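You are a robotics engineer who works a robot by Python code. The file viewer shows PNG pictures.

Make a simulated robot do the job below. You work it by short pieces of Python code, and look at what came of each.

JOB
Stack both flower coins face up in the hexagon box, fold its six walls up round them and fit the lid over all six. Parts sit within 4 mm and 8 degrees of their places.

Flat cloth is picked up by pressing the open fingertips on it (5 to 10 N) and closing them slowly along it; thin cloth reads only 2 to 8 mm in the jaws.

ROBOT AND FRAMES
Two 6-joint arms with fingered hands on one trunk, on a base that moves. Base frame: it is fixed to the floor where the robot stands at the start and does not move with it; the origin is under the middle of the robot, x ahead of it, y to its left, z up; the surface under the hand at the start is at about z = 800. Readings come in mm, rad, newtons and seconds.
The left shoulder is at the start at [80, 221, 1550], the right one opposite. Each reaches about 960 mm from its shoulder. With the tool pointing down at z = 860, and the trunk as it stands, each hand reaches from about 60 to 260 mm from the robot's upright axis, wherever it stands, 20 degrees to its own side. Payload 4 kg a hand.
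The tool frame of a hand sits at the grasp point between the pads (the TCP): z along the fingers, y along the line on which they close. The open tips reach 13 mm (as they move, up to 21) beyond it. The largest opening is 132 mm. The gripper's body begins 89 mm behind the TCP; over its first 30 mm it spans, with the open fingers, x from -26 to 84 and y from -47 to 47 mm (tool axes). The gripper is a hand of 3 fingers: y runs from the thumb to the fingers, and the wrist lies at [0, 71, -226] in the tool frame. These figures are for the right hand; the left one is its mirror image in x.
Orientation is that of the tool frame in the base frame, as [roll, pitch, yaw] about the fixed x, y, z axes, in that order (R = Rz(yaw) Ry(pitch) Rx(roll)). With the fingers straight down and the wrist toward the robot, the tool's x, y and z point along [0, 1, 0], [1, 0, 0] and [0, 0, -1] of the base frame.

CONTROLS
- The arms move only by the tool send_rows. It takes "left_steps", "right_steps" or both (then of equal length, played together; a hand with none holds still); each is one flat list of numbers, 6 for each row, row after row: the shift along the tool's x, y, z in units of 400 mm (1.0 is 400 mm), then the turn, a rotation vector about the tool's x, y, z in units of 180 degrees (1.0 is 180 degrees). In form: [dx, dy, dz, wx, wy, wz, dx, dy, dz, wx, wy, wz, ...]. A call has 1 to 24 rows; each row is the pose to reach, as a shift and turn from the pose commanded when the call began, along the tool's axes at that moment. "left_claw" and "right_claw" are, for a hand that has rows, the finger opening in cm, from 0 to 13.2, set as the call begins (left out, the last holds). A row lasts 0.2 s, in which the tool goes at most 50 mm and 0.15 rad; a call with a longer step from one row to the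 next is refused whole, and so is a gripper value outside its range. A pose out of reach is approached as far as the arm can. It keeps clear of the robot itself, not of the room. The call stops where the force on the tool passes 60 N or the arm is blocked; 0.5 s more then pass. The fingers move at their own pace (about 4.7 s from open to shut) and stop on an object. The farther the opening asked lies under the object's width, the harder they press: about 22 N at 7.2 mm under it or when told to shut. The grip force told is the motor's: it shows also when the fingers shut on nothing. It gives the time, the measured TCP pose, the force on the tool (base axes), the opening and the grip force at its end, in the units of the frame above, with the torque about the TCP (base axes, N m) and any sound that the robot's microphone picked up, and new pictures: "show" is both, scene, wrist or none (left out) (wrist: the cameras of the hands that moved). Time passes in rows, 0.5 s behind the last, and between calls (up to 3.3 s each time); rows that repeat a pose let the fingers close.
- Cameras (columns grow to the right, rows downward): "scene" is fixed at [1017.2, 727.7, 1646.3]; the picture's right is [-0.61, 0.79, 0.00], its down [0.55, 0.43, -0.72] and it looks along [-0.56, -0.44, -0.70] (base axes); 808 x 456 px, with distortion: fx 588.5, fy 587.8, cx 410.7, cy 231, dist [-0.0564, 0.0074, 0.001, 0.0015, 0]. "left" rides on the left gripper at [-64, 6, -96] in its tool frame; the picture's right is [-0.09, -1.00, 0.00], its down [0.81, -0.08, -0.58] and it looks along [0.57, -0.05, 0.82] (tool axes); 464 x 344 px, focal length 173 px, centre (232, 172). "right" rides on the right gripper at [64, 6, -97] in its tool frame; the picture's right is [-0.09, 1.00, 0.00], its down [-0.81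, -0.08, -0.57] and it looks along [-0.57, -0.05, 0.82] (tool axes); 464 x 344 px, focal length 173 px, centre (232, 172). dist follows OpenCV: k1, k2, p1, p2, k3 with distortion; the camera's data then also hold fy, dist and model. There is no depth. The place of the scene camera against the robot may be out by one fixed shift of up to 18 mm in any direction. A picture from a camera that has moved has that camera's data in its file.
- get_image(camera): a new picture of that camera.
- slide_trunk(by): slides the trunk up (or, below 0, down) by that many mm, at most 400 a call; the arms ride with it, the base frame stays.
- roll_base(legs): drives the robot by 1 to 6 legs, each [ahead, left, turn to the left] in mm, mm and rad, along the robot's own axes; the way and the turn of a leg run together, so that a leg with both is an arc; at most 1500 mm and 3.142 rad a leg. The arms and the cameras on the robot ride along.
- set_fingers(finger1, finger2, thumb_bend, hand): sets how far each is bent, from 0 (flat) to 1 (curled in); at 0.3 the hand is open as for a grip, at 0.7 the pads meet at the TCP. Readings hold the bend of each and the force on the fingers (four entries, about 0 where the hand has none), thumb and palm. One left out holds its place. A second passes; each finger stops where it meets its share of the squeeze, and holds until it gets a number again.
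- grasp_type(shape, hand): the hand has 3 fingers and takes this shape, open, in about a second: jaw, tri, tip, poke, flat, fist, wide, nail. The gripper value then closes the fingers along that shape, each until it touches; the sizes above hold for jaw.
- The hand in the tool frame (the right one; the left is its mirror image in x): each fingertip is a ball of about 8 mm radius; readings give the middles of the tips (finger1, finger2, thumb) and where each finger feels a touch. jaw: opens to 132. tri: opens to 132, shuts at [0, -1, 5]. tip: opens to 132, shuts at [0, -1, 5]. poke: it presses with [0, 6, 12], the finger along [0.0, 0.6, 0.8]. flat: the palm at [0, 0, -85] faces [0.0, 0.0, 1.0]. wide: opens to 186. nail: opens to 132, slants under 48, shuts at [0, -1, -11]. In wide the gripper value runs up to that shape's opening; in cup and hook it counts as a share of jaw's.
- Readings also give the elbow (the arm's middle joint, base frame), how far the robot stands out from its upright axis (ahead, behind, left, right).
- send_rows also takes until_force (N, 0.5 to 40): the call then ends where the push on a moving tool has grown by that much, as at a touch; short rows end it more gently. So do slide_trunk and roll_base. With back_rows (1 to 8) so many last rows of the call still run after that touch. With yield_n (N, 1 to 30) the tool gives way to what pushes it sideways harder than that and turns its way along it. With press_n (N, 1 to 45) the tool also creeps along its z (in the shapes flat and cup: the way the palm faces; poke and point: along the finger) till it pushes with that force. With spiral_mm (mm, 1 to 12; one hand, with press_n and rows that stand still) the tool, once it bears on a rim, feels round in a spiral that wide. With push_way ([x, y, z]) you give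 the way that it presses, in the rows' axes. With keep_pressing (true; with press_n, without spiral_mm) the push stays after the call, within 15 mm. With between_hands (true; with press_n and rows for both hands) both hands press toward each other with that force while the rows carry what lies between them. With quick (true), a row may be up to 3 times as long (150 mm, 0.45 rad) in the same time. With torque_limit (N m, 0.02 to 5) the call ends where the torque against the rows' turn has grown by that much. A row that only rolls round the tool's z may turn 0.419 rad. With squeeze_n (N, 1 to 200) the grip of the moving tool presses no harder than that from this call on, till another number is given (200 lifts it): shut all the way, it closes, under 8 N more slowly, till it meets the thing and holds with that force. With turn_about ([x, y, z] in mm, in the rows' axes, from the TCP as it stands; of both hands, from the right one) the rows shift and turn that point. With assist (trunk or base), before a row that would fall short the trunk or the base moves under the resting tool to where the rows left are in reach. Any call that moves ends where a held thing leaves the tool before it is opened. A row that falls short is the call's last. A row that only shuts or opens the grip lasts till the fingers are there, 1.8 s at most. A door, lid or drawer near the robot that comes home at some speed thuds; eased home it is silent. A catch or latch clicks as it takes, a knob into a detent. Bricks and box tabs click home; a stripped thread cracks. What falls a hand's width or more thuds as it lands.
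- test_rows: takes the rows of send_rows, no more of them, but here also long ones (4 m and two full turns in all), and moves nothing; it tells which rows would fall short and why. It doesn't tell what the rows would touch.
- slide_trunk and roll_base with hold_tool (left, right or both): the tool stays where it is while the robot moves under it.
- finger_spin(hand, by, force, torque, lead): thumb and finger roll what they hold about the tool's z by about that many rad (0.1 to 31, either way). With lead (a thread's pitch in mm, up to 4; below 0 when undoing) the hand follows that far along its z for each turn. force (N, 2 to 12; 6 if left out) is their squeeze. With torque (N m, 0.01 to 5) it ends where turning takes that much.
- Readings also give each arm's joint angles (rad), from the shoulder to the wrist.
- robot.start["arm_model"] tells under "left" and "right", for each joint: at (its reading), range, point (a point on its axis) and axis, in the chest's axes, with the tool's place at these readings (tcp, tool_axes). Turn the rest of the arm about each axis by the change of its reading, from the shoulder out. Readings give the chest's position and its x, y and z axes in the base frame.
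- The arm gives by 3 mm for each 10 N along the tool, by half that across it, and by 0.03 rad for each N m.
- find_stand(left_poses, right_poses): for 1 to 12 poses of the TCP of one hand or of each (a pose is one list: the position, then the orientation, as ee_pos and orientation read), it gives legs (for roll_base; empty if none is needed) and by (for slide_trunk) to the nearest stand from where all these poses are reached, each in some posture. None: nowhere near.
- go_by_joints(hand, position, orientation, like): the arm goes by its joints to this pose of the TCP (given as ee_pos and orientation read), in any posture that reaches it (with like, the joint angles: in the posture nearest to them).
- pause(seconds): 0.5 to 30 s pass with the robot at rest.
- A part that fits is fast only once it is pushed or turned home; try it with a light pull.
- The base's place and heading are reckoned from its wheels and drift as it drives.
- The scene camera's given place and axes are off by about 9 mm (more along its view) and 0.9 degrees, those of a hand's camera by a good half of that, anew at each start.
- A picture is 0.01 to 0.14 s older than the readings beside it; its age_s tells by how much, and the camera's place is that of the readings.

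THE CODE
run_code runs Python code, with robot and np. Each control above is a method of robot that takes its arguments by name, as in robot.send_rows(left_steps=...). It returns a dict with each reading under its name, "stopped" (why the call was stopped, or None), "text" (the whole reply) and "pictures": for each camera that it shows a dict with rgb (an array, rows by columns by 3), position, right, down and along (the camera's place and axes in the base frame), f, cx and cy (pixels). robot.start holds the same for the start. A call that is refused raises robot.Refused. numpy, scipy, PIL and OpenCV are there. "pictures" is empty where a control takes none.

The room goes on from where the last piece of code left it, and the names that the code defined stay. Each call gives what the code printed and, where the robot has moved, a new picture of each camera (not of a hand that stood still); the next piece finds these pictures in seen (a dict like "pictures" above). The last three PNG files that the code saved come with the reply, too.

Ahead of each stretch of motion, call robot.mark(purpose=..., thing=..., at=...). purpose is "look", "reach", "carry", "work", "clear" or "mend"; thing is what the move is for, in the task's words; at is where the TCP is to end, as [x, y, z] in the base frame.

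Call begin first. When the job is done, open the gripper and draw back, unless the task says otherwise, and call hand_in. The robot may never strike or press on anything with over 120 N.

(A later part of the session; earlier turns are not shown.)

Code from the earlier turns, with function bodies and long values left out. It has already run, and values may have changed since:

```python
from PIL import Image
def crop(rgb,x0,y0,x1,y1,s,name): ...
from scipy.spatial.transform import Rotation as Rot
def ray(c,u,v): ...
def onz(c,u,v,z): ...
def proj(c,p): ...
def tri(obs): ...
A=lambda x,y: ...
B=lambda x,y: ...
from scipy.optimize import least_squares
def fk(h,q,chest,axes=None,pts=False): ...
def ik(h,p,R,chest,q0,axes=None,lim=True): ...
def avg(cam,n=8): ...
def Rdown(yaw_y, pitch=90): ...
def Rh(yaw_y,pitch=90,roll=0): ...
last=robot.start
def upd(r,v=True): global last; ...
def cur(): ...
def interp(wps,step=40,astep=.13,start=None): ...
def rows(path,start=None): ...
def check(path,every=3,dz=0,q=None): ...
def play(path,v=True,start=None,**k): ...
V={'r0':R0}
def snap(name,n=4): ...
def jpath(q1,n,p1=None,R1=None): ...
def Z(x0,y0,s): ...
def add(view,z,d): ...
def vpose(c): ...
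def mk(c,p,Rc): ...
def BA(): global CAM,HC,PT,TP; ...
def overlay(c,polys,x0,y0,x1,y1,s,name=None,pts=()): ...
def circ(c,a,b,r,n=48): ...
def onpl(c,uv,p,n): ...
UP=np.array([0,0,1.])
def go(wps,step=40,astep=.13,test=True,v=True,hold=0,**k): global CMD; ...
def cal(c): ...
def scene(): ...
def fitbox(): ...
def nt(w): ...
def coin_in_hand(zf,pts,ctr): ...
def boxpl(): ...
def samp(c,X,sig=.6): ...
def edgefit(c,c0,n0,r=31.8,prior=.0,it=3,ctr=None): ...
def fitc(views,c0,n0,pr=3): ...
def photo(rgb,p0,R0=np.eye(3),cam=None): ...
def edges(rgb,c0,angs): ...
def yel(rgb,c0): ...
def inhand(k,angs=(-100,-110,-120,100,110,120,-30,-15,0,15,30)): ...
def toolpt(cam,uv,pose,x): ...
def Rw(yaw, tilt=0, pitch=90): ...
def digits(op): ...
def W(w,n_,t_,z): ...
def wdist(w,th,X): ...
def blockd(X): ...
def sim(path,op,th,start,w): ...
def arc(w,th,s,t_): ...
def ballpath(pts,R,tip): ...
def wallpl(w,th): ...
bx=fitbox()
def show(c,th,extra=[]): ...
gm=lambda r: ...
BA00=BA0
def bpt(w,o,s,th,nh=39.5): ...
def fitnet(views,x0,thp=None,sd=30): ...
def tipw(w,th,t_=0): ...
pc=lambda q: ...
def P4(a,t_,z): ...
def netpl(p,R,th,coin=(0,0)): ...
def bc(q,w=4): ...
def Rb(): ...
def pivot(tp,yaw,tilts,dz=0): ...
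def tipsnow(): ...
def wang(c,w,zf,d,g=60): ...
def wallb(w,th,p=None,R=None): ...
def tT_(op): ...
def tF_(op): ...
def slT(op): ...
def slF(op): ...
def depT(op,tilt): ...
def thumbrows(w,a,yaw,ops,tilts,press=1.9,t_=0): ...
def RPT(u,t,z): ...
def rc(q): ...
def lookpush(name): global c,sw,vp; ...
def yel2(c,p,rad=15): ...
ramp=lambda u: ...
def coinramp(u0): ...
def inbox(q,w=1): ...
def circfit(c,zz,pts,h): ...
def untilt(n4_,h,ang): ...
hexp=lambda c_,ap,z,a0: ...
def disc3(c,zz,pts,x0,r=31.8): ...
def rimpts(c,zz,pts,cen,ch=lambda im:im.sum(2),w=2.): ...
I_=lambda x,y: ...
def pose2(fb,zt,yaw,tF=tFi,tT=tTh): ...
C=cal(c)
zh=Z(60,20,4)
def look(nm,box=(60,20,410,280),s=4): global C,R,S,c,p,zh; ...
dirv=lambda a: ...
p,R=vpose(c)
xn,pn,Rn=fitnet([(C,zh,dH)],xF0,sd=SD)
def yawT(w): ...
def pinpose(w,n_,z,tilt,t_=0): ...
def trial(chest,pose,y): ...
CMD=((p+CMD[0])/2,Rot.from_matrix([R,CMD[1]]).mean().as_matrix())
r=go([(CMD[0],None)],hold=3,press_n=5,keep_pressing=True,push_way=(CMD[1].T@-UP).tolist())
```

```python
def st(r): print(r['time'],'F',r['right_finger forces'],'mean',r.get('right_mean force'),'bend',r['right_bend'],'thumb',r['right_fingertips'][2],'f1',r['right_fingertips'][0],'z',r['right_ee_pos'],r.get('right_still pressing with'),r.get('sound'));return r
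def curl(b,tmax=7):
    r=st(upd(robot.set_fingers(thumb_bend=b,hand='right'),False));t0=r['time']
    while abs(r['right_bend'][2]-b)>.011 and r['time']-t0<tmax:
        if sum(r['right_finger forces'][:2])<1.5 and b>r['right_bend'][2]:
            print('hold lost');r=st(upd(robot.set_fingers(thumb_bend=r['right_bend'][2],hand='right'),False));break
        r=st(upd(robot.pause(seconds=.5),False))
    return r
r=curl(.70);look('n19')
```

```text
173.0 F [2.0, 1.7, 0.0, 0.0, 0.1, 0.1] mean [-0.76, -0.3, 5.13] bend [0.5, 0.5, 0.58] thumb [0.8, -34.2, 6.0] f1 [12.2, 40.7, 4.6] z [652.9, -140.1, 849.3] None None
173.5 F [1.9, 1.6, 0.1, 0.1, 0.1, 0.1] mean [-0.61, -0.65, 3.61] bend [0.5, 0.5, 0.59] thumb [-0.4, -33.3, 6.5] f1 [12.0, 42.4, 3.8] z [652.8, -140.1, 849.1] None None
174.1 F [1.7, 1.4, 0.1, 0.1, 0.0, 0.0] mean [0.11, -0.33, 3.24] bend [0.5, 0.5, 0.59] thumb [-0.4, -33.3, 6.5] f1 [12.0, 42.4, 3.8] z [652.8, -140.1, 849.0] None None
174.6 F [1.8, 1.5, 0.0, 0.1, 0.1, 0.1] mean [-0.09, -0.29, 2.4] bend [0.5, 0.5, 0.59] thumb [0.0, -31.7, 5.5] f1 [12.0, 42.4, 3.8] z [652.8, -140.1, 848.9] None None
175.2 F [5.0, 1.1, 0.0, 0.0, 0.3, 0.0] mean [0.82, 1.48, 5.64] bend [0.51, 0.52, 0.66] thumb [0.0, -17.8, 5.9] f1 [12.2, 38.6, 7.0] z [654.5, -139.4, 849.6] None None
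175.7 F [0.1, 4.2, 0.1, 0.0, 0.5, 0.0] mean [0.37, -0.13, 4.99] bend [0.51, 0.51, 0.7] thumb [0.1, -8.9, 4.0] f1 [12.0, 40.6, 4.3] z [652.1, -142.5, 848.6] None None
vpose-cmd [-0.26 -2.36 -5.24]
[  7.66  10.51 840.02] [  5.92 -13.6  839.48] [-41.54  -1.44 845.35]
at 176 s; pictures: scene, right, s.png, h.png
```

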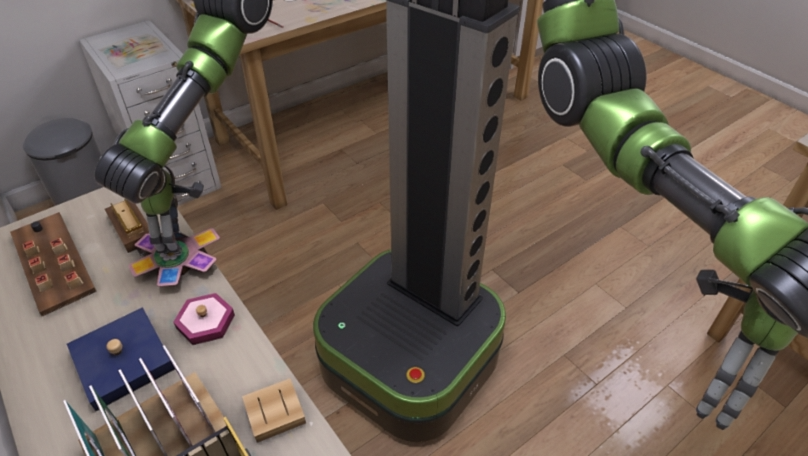

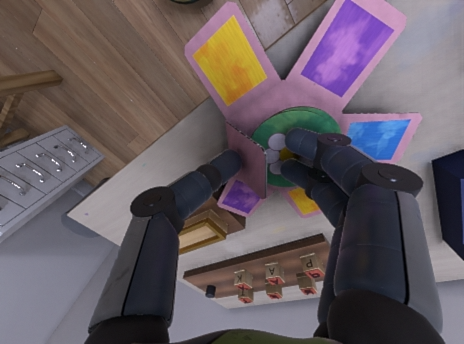

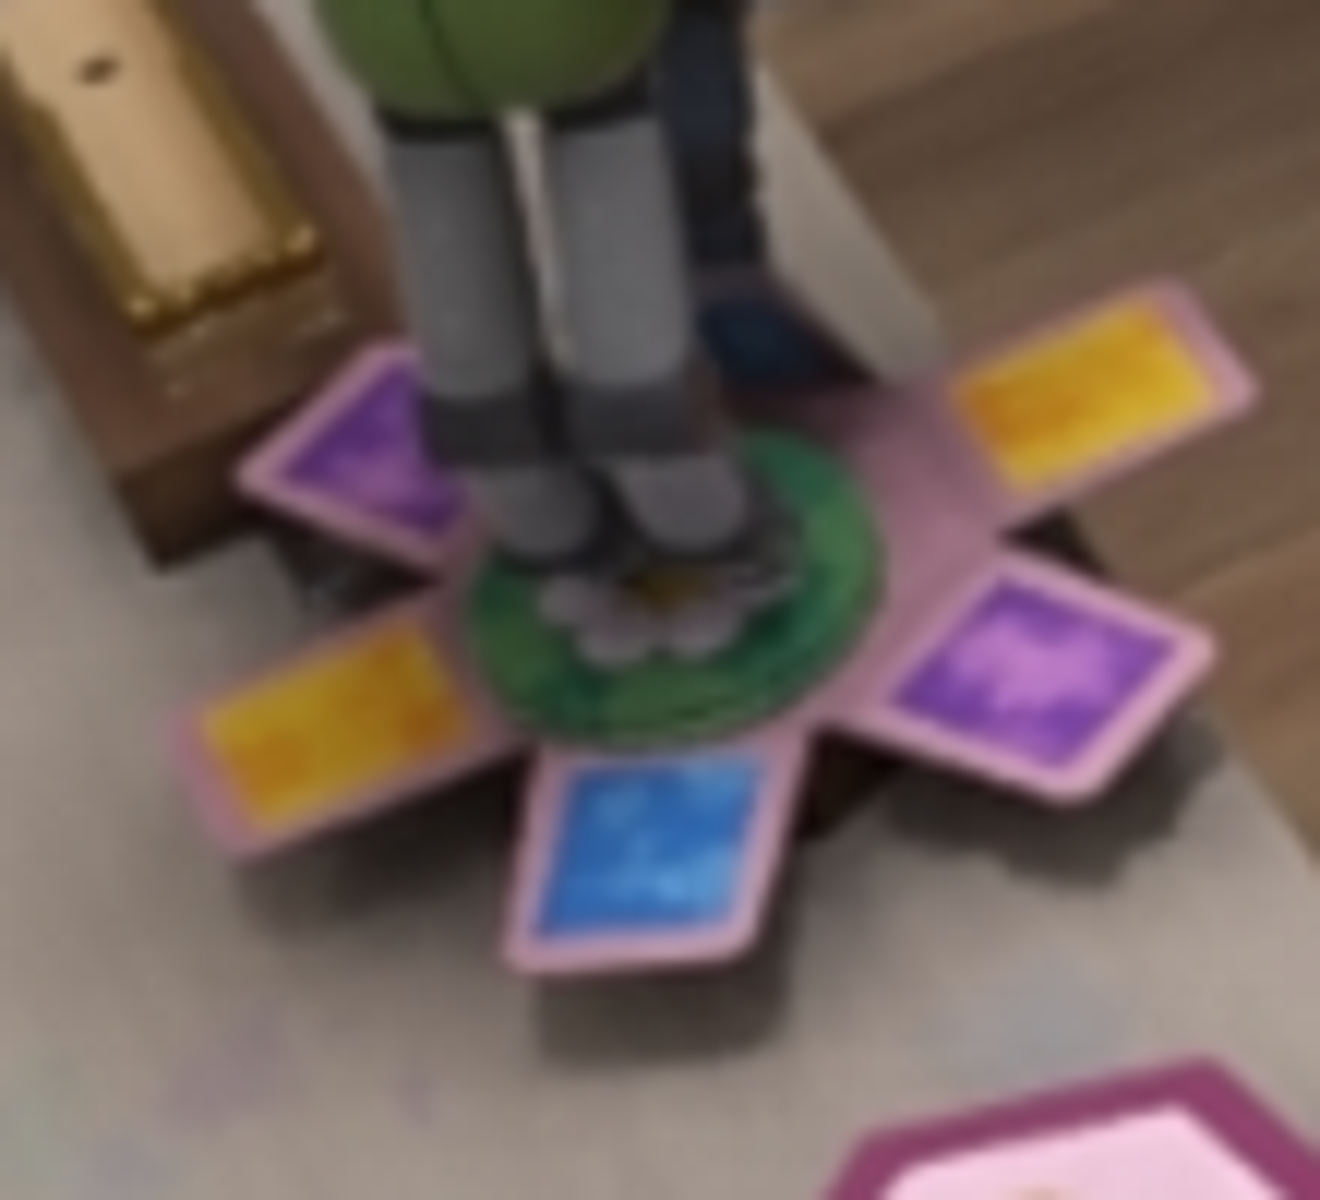

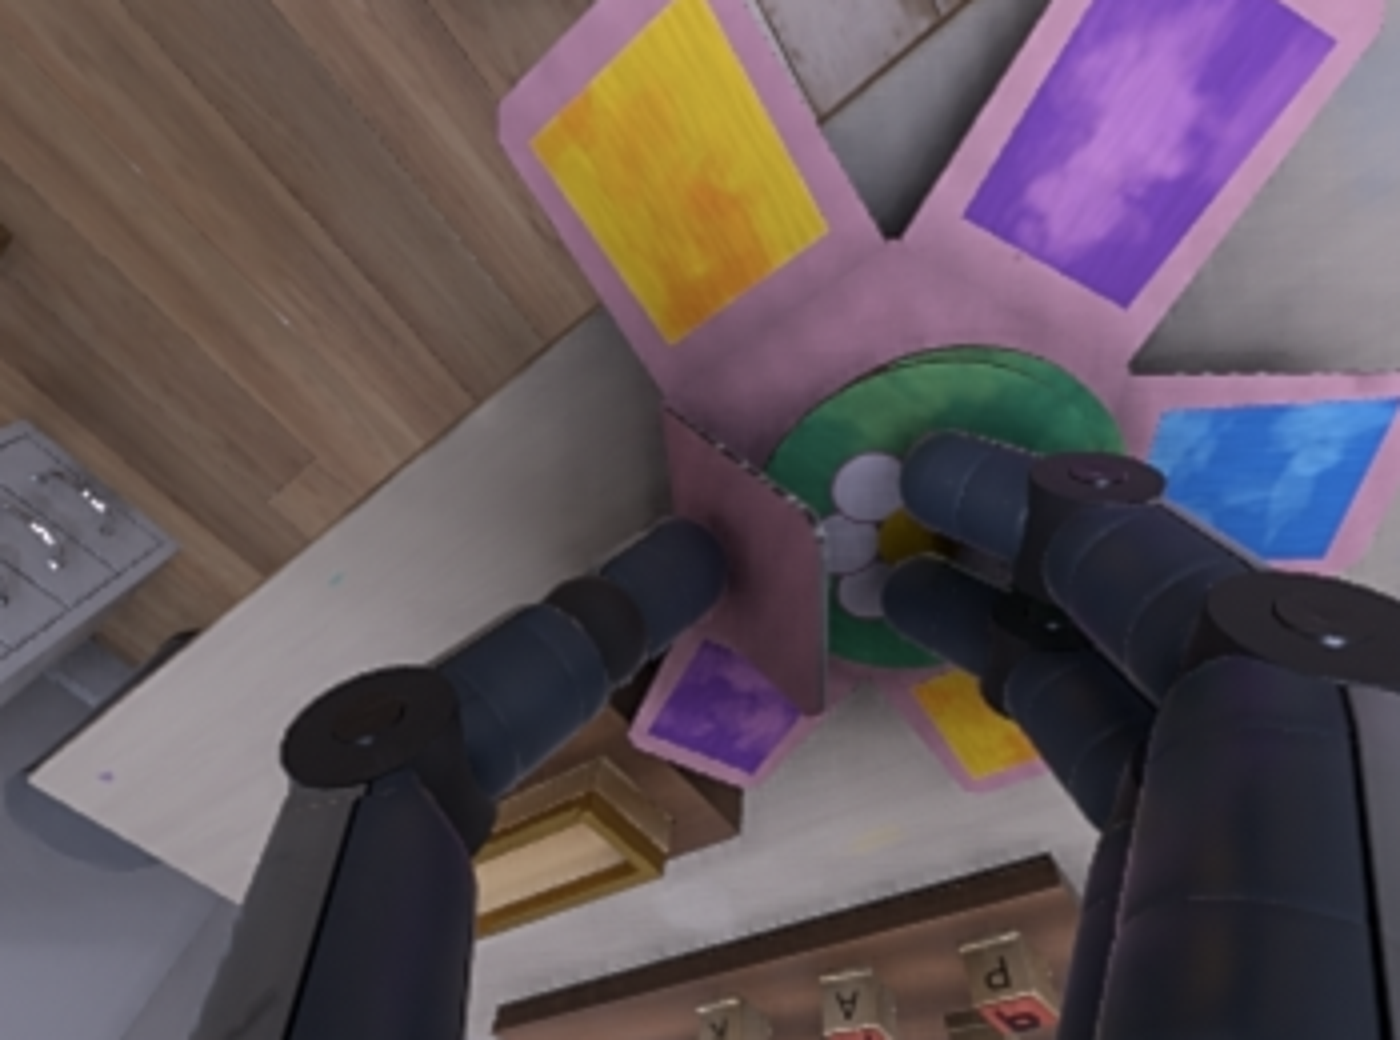

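```python
from scipy.ndimage import map_coordinates
def track(C,x0,ws,it=3,v=True):
    # refine flat box pose (x,y,z,rotvec) from the edges of coloured panels of the walls ws
    im=C['rgb'].astype(float);ch=im/(im.sum(2,keepdims=True)+20);x=x0.copy()
    un=lambda x:(x[:3],Rot.from_rotvec(x[3:6]).as_matrix()@Rot.from_euler('z',BA00,degrees=True).as_matrix())
    A=[];B=[]
    for w in ws:
        q=[bpt(w,a,b,x[6+w]) for a,b in[(0,1),(1,1),(1,-1),(0,-1)]]
        for i in range(4):
            for u in np.linspace(.1,.9,9): A.append(q[i]+(q[(i+1)%4]-q[i])*u);B.append(q[i]+(q[(i+1)%4]-q[i])*(u+.01))
    A=np.array(A);B=np.array(B)
    for k in range(it):
        p_,R_=un(x);a=proj(C,p_+A@R_.T);d=proj(C,p_+B@R_.T)-a;d/=np.linalg.norm(d,axis=1)[:,None];n=d[:,::-1]*[1,-1]
        s=np.arange(-1,1.001,.04)*(4,2.5,2)[min(k,2)];X=a[:,None]+s[None,:,None]*n[:,None]
        g=np.stack([map_coordinates(ch[...,j],[X[...,1],X[...,0]],order=1) for j in range(3)],-1);L=map_coordinates(im.max(2),[X[...,1],X[...,0]],order=1)
        e=g[:,-1]-g[:,0];m=np.linalg.norm(e,axis=1);f=np.clip(((g-g[:,:1])*e[:,None]).sum(2)/(m[:,None]**2+1e-9),0,1)
        o=s[-1]-f.mean(1)*2*s[-1];ok=(m>.07)&(L.min(1)>70);tg=a+n*o[:,None]
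        def res(y):
            xx=x.copy();xx[:6]=y;p_,R_=un(xx);return np.r_[((proj(C,p_+A[ok]@R_.T)-tg[ok])*n[ok]).sum(1),y[3:5]*60]
        sol=least_squares(res,x[:6],loss='cauchy',f_scale=.5,x_scale='jac');x[:6]=sol.x
    if v:print('box',x[:3],'rot',np.degrees(x[3:6]),'n',ok.sum(),'mad',np.median(abs(sol.fun)).round(2))
    return (x,)+un(x)
def tipang(C,w,uv,g=100):
    def f(x):
        a,b=proj(C,np.array(wallb(w,x[0])[2:4]));d=(b-a)/np.linalg.norm(b-a);u=np.array(uv)-a;return [d[0]*u[1]-d[1]*u[0]]
    return least_squares(f,[g]).x[0].round(1)
xn,pn,Rn=track(C,xn,[0,1,2,3,5]);th=tipang(C,4,zh(823,620));print(th)
overlay(C,[wallb(4,th)],60,20,410,280,4,'h.png');
```

```text
box [ 674.38 -119.94  825.94] rot [ 0.36 -0.25  4.58] n 137 mad 0.1
126.6
at 176 s; pictures: h.png
```

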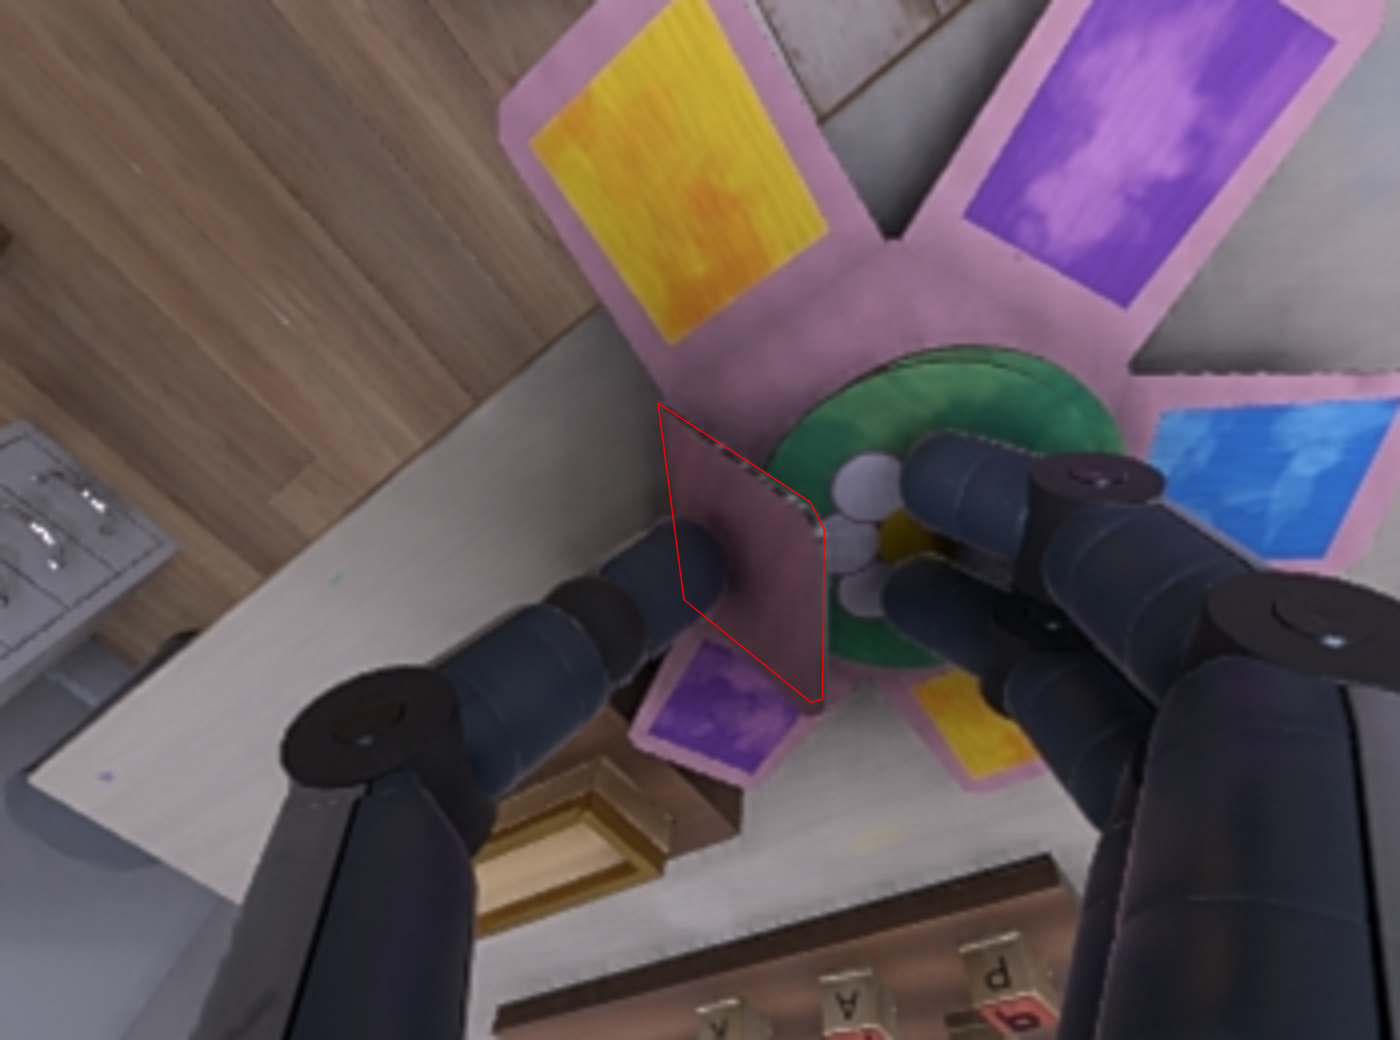

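```python
r=curl(.73)
for i in range(4): r=st(upd(robot.pause(seconds=1),False))
look('n20');xn,pn,Rn=track(C,xn,[0,1,2,3,5]);crop(C['rgb'],200,95,310,215,10,'h.png')
```

```text
177.5 F [1.6, 2.4, 0.0, 0.0, 0.3, 0.0] mean [0.24, 0.26, 4.87] bend [0.5, 0.52, 0.69] thumb [0.4, -6.5, 1.8] f1 [12.2, 40.9, 4.3] z [653.6, -139.2, 849.2] None None
178.0 F [6.5, 0.2, 0.1, 0.1, 0.4, 0.1] mean [0.73, 0.75, 6.11] bend [0.51, 0.52, 0.7] thumb [-0.1, -2.6, 2.6] f1 [12.1, 40.5, 5.6] z [653.8, -140.5, 850.5] None None
178.5 F [5.2, 0.1, 0.0, 0.0, 0.3, 0.0] mean [0.67, 0.49, 5.38] bend [0.52, 0.51, 0.77] thumb [-0.3, -4.8, 0.7] f1 [12.6, 38.1, 5.7] z [654.7, -139.9, 849.0] None None
179.1 F [3.4, 1.4, 0.0, 0.0, 0.4, 0.0] mean [0.53, 0.19, 5.11] bend [0.52, 0.51, 0.73] thumb [-0.1, -3.6, 2.5] f1 [12.8, 37.0, 6.6] z [654.7, -140.0, 848.9] None None
180.1 F [4.1, 0.3, 0.0, 0.1, 0.3, 0.0] mean [0.16, 0.68, 5.17] bend [0.53, 0.51, 0.73] thumb [-0.1, -4.7, 1.9] f1 [12.8, 37.0, 6.6] z [654.6, -140.0, 848.7] None None
181.1 F [0.5, 5.1, 0.1, 0.0, 0.3, 0.0] mean [0.4, 0.48, 5.06] bend [0.53, 0.52, 0.73] thumb [0.8, -3.7, 1.8] f1 [11.7, 35.7, 5.9] z [654.9, -139.8, 849.1] None None
182.2 F [0.1, 5.9, 0.1, 0.0, 0.3, 0.0] mean [0.27, 0.45, 4.57] bend [0.53, 0.51, 0.72] thumb [0.2, -6.1, 3.1] f1 [11.8, 37.4, 6.5] z [655.0, -139.8, 849.1] None None
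183.2 F [2.3, 3.7, 0.0, 0.0, 0.3, 0.0] mean [0.39, 0.35, 6.3] bend [0.53, 0.52, 0.7] thumb [0.2, -6.1, 3.1] f1 [11.8, 37.4, 6.5] z [654.9, -139.9, 849.3] None None
vpose-cmd [ 1.8  -0.01 -4.82]
[  7.38  10.57 838.63] [  8.1  -13.53 839.41] [-35.55  -1.08 846.37] box [ 674.69 -118.65  825.52] rot [ 0.25 -0.34  4.73] n 137 mad 0.08
at 184 s; pictures: scene, s.png, h.png
```

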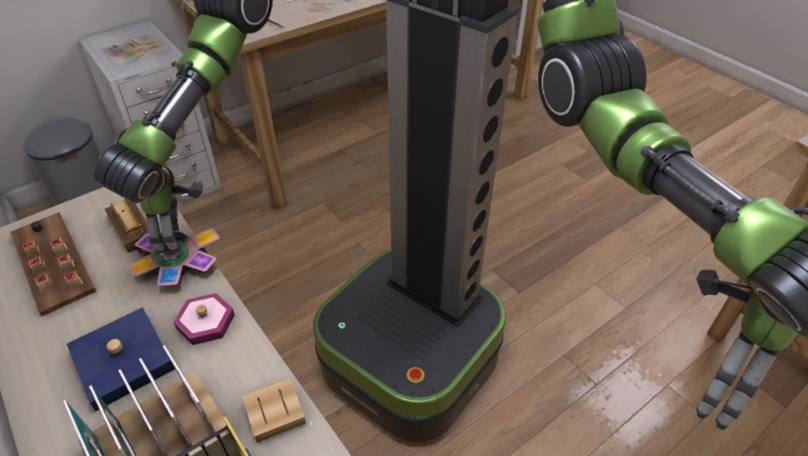

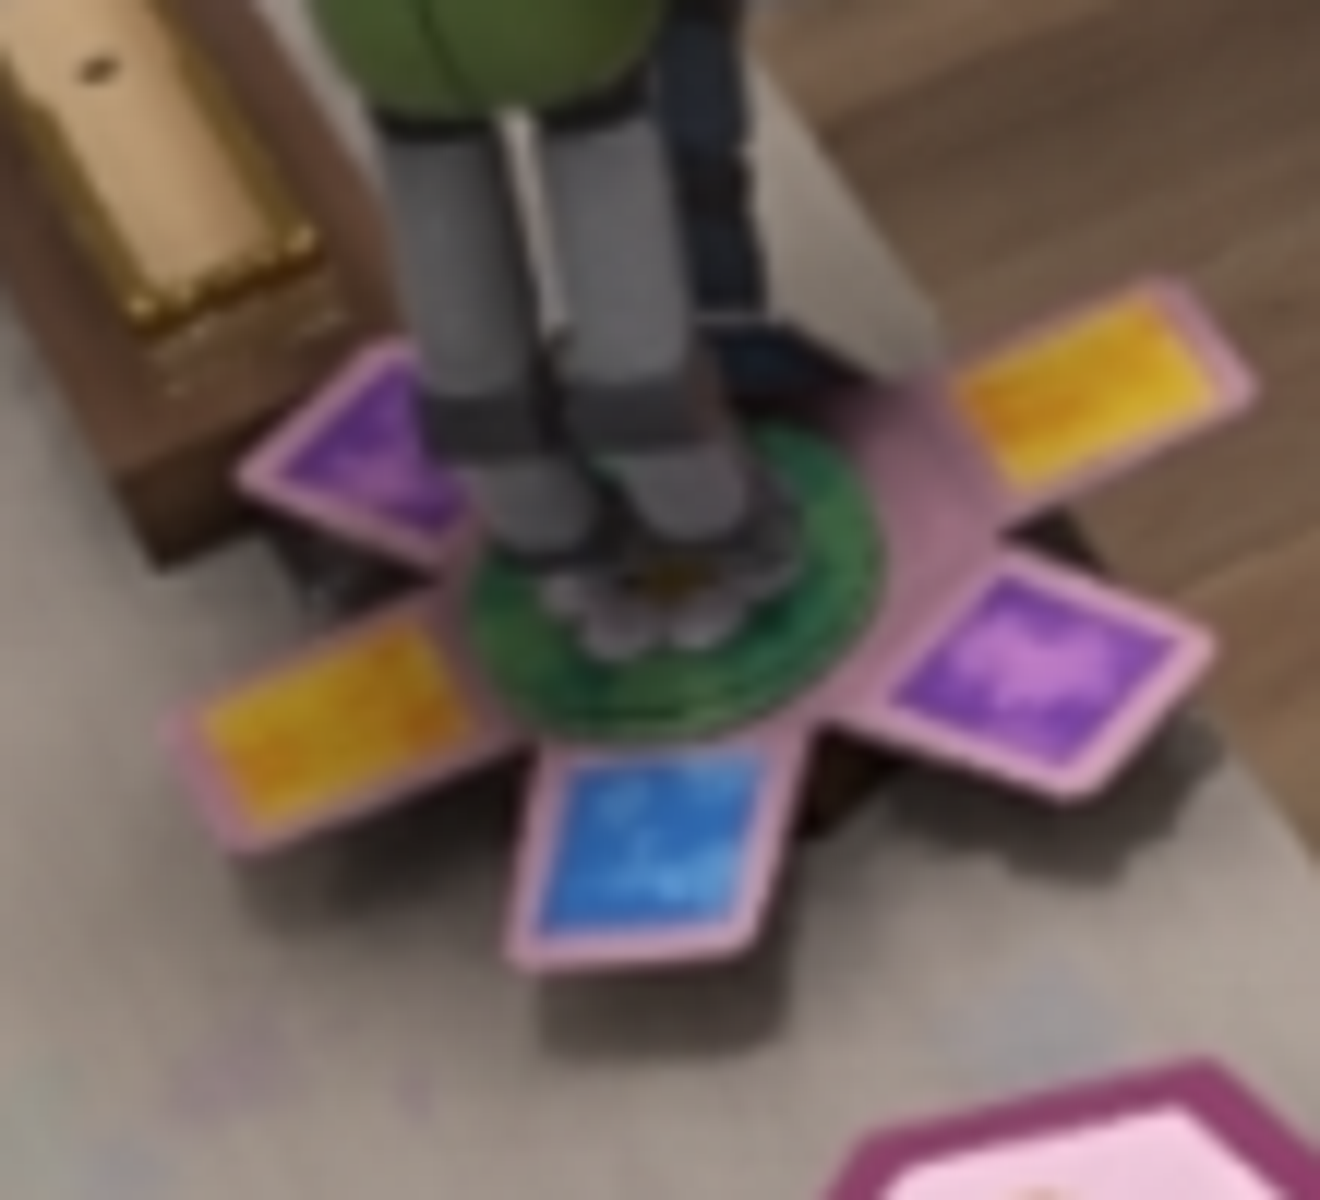

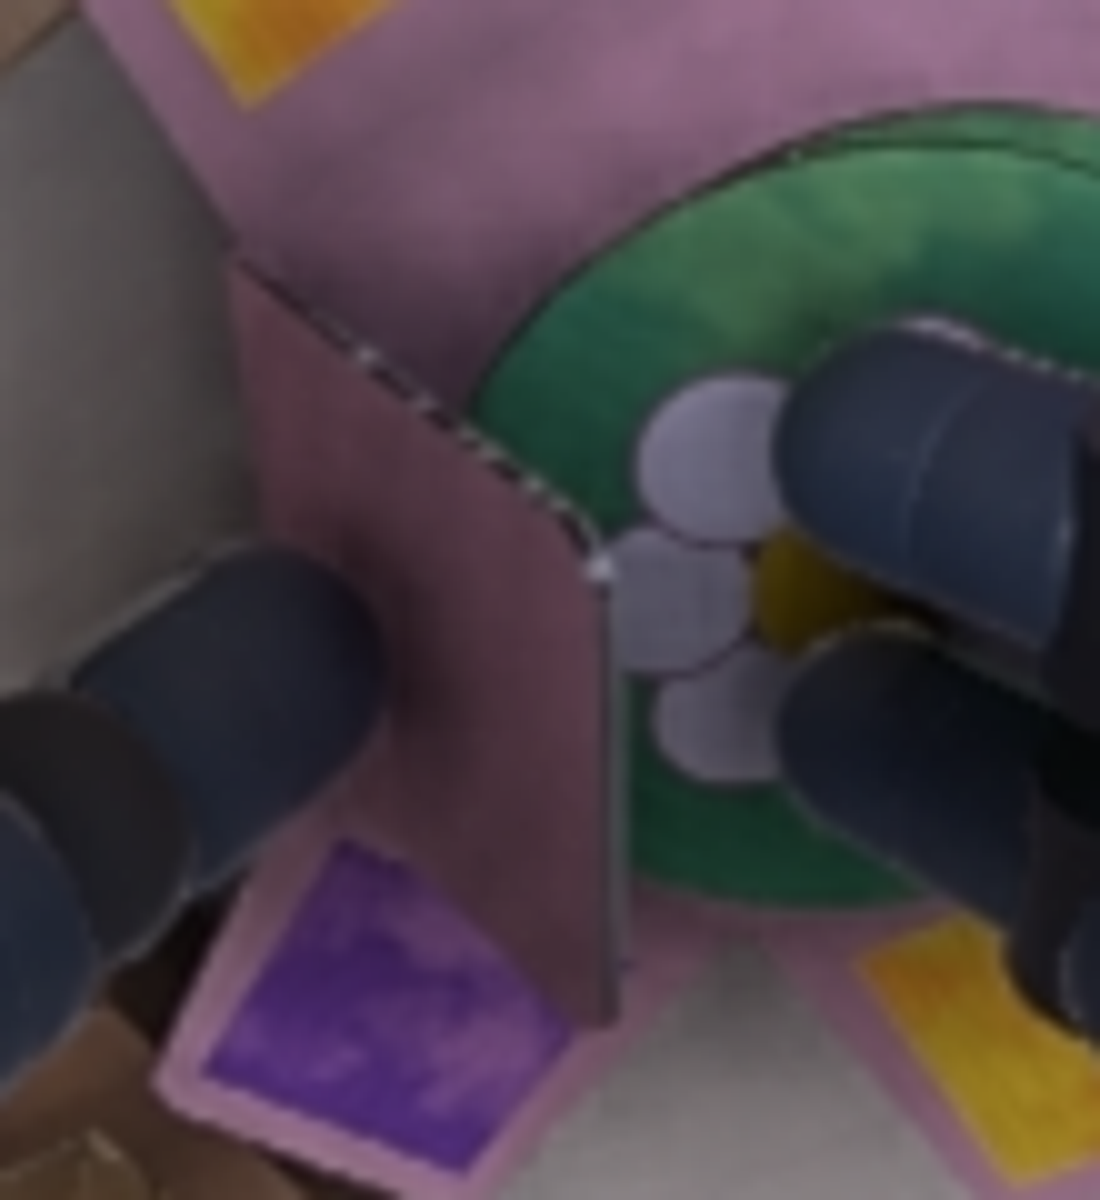

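```python
zz=Z(200,95,10);print(tipang(C,4,zz(615,780)))
r=curl(.52);look('n21');xn,pn,Rn=track(C,xn,[0,1,2,3,5])
```

```text
125.8
185.7 F [2.1, 1.7, 0.1, 0.1, 0.1, 0.0] mean [0.42, 0.19, 4.4] bend [0.53, 0.52, 0.63] thumb [-0.3, -20.1, 4.3] f1 [11.8, 37.4, 6.5] z [654.4, -140.8, 848.9] None None
186.2 F [2.6, 1.9, 0.0, 0.0, 0.0, 0.0] mean [0.2, 0.29, 3.97] bend [0.53, 0.52, 0.63] thumb [-0.7, -20.5, 4.4] f1 [12.6, 36.3, 5.9] z [654.5, -140.8, 849.1] None None
186.7 F [2.5, 2.3, 0.1, 0.0, 0.2, 0.1] mean [0.11, -0.2, 4.22] bend [0.53, 0.52, 0.63] thumb [-0.7, -20.5, 4.4] f1 [12.6, 36.3, 5.9] z [654.5, -140.7, 849.3] None None
187.2 F [2.8, 2.6, 0.0, 0.0, 0.2, 0.0] mean [0.29, 0.36, 5.14] bend [0.53, 0.52, 0.63] thumb [-0.7, -20.5, 4.4] f1 [12.6, 36.3, 5.9] z [654.6, -140.7, 849.4] None None
187.7 F [2.9, 3.0, 0.0, 0.0, 0.3, 0.0] mean [0.01, -0.08, 5.44] bend [0.53, 0.52, 0.63] thumb [-0.7, -20.5, 4.4] f1 [12.6, 36.3, 5.9] z [654.2, -139.3, 850.3] None None
188.2 F [1.8, 4.0, 0.0, 0.1, 0.1, 0.1] mean [-0.12, 0.39, 5.78] bend [0.53, 0.52, 0.63] thumb [-0.7, -20.5, 4.4] f1 [12.6, 36.3, 5.9] z [654.2, -139.2, 850.4] None None
188.8 F [0.9, 5.2, 0.1, 0.0, 0.1, 0.0] mean [0.4, 0.24, 6.21] bend [0.53, 0.52, 0.56] thumb [0.2, -32.7, 4.0] f1 [12.6, 36.3, 5.9] z [654.3, -139.1, 850.5] None None
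189.3 F [0.3, 6.0, 0.0, 0.0, 0.0, 0.0] mean [0.35, 1.05, 6.45] bend [0.53, 0.52, 0.53] thumb [0.0, -37.0, 4.2] f1 [12.6, 36.3, 5.9] z [654.4, -139.1, 850.6] None None
vpose-cmd [ 1.56  0.47 -4.1 ]
[  6.51  11.85 840.05] [  7.93 -12.45 839.98] [-66.25  -0.81 849.03] box [ 674.3  -118.36  826.09] rot [ 0.26 -0.29  4.67] n 149 mad 0.11
at 189 s; pictures: scene, right, s.png, h.png
```

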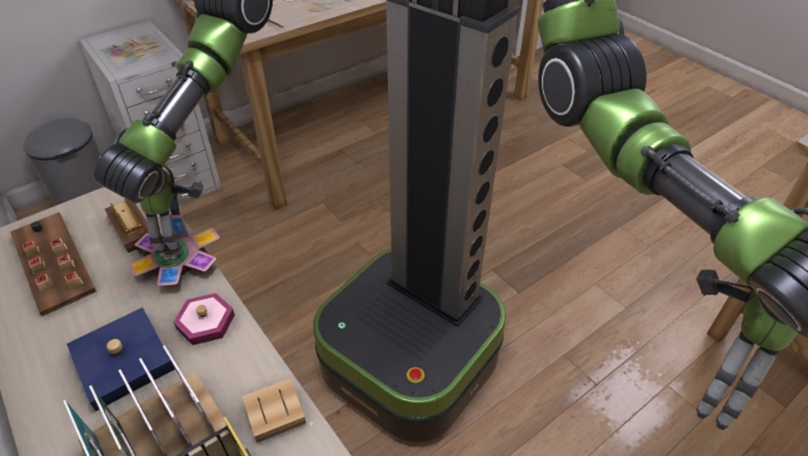

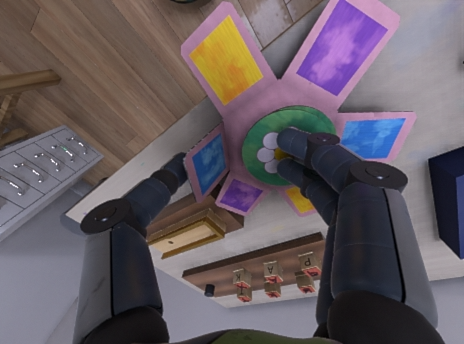

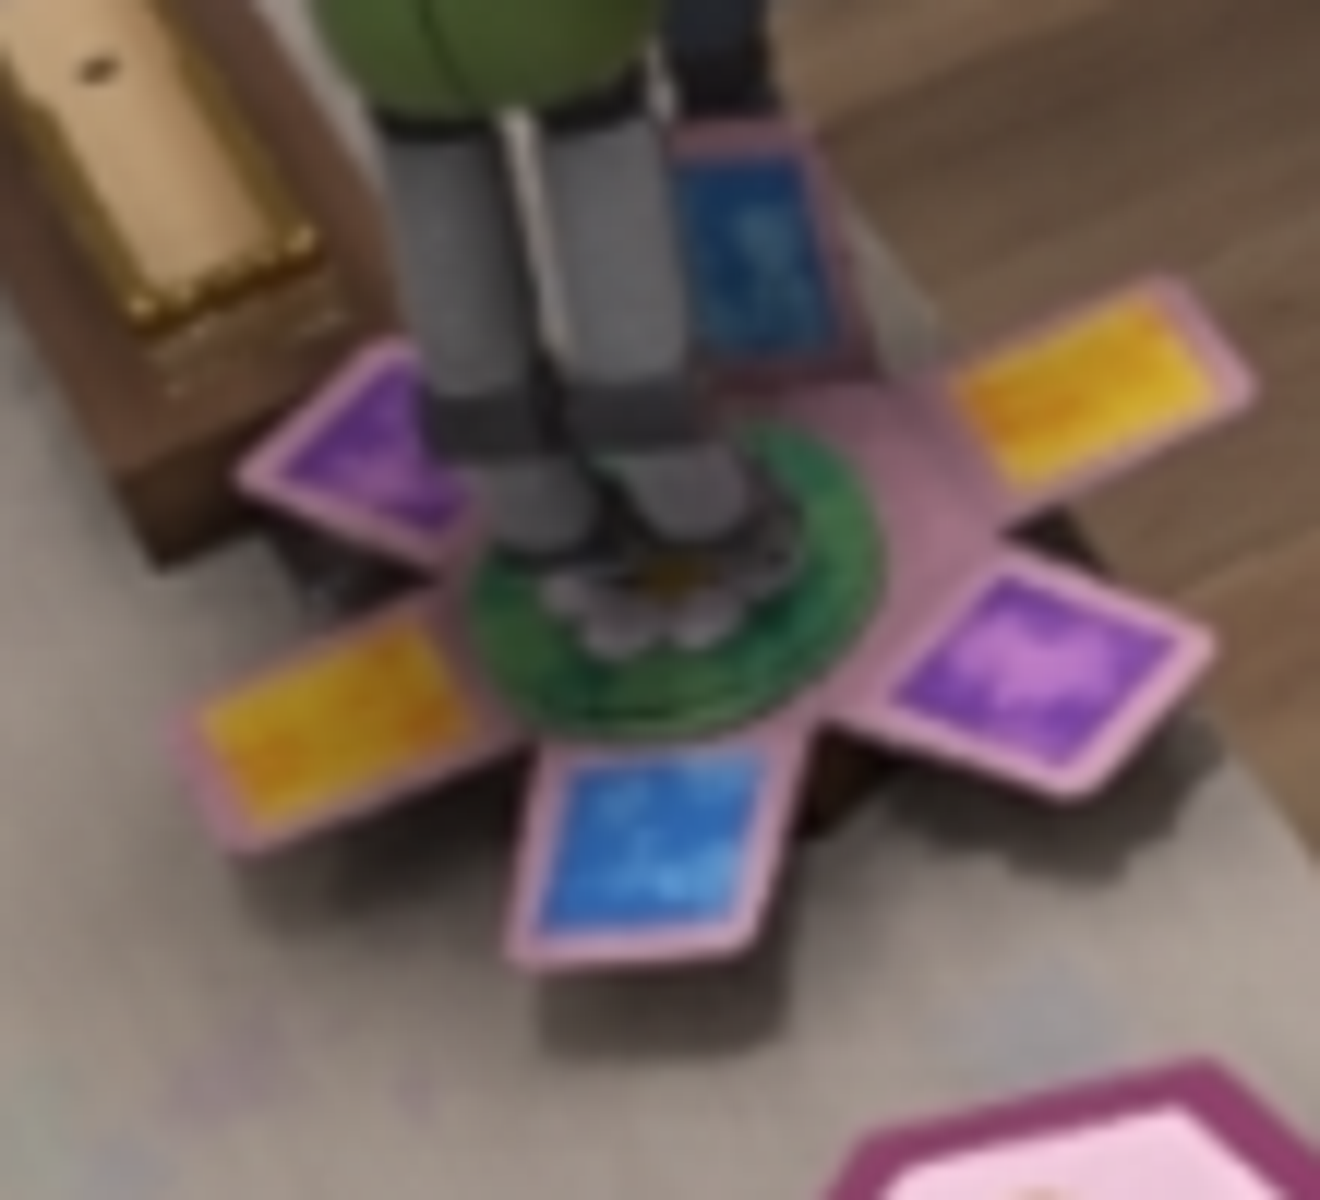

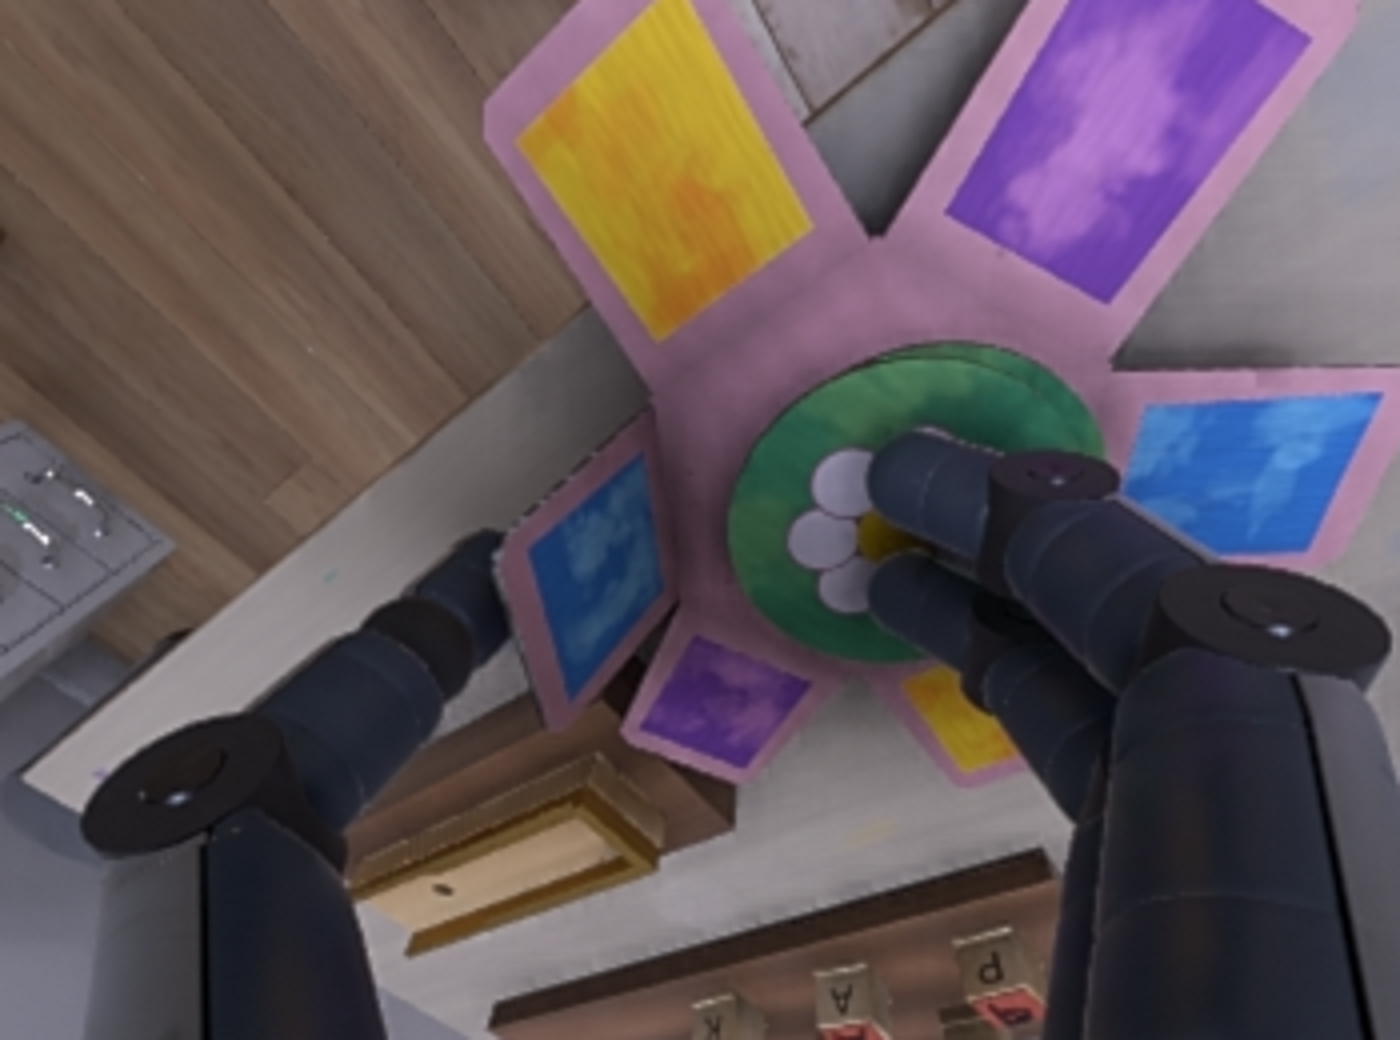

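```python
print(wang(C,4,zh,{(1,-1):(527,549),(1,1):(570,704),(0,-1):(644,450),(0,1):(665,591)}),tipang(C,4,zh(522,640),70))
# hinge model: panel corners at two angles
x18,p18,R18=track(cal(V['n18']),xn,[0,1,2,3,5])
def uplane(C,p_,R_,w,uv,t_):
    a=np.radians(60*w);t=R_@np.array([-np.sin(a),np.cos(a),0]);q=R_.T@(onpl(C,uv,p_+t*t_,t)-p_);return np.array([q[0]*np.cos(a)+q[1]*np.sin(a),q[2]])
print(bx)
for uv,s_ in[((456,527),-1),((504,671),1),((636,454),-1),((656,598),1)]: print(uplane(cal(V['n18']),p18,R18,4,zh(*uv),s_*bx[7]))
for uv,s_ in[((527,549),-1),((570,704),1),((644,450),-1),((665,591),1)]: print(uplane(C,pn,Rn,4,zh(*uv),s_*bx[7]))
crop(C['rgb'],170,100,260,210,11,'h.png')
```

```text
(np.float64(72.6), array([ 0.5, -1. ,  0.3, -1.7, -1.2, -0.6, -1.1, -1.6])) 71.8
box [ 674.4  -119.19  826.13] rot [ 0.25 -0.2   4.56] n 148 mad 0.1
[ 689.21 -113.36  -20.36  826.5   826.5    45.35   80.54   14.95]
[66.68 30.47]
[66.92 30.33]
[42.09  5.68]
[42.02  8.26]
[51.19 39.86]
[51.03 40.38]
[39.57  6.44]
[39.4   7.57]
at 189 s; pictures: h.png
```

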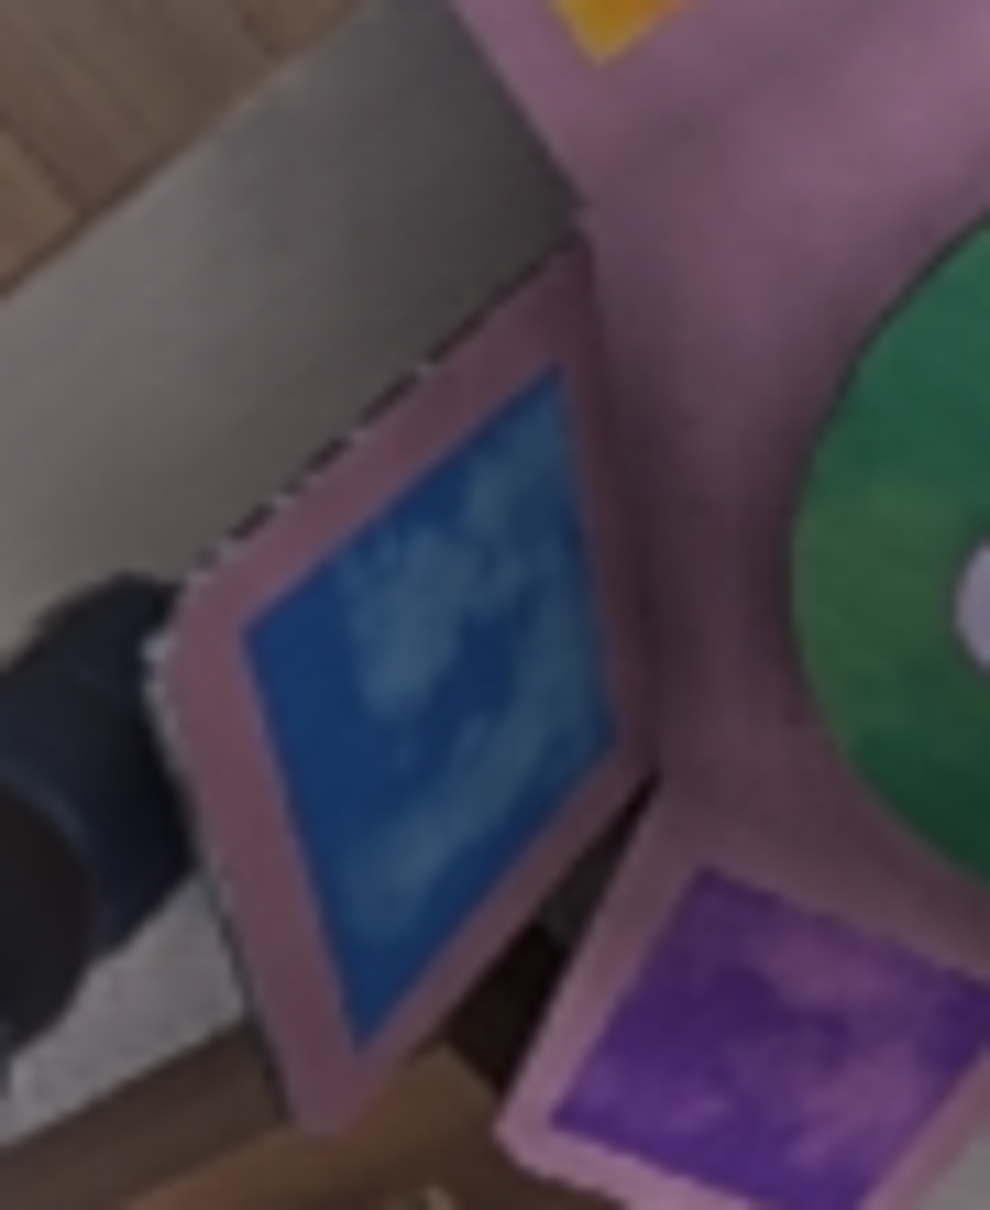

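```python
NH=37.5;LW=48.8;bpt.__defaults__=(37.5,)
def wallb(w,th,p=None,R=None):
    p=pn if p is None else p;R=Rn if R is None else R;a=np.radians(60*w);n=np.array([np.cos(a),np.sin(a),0]);t=np.array([-n[1],n[0],0]);th=np.radians(th)
    return [p+R@(n*(NH+s*np.cos(th))+t*b+UP*(s*np.sin(th)-.6)) for s,b in[(0,21.6),(LW-3,18.7),(LW,15.7),(LW,-15.7),(LW-3,-18.7),(0,-21.6)]]
ims=[]
for nm,uv,bl in[('n19',zh(823,620),zh(683,562)),('n20',zz(615,780),zz(280,652)),('n21',zh(522,640),None)]:
    Ci=cal(V[nm]);pi_,Ri=vpose(V[nm]);_,pn,Rn=track(Ci,xn,[0,1,2,3,5]);th=tipang(Ci,4,uv);print(nm,th,V[nm]['tips'][2])
    if bl: q=onpl(Ci,bl,pi_,Ri[:,0]);print('  thumb tool',Ri.T@(q-pi_),'box',inbox(q,4))
    ims.append(overlay(Ci,[wallb(4,th)],170,105,280,210,5,pts=[pi_+Ri@t for t in V[nm]['tips']]))
Image.fromarray(np.hstack(ims)).save('h.png')
```

```text
box [ 674.38 -119.94  825.94] rot [ 0.36 -0.25  4.58] n 137 mad 0.09
n19 121.8 [ 0.1 -8.9  4. ]
  thumb tool [ 0.   -3.59  4.61] box [34.96  0.36 18.53]
box [ 674.69 -118.64  825.51] rot [ 0.25 -0.35  4.73] n 137 mad 0.08
n20 121.2 [ 0.2 -6.1  3.1]
  thumb tool [-0.   -5.62  5.45] box [35.06  0.78 18.73]
box [ 674.3  -118.36  826.09] rot [ 0.26 -0.29  4.67] n 149 mad 0.11
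n21 71.2 [  0.  -37.    4.2]
at 189 s; pictures: h.png
```

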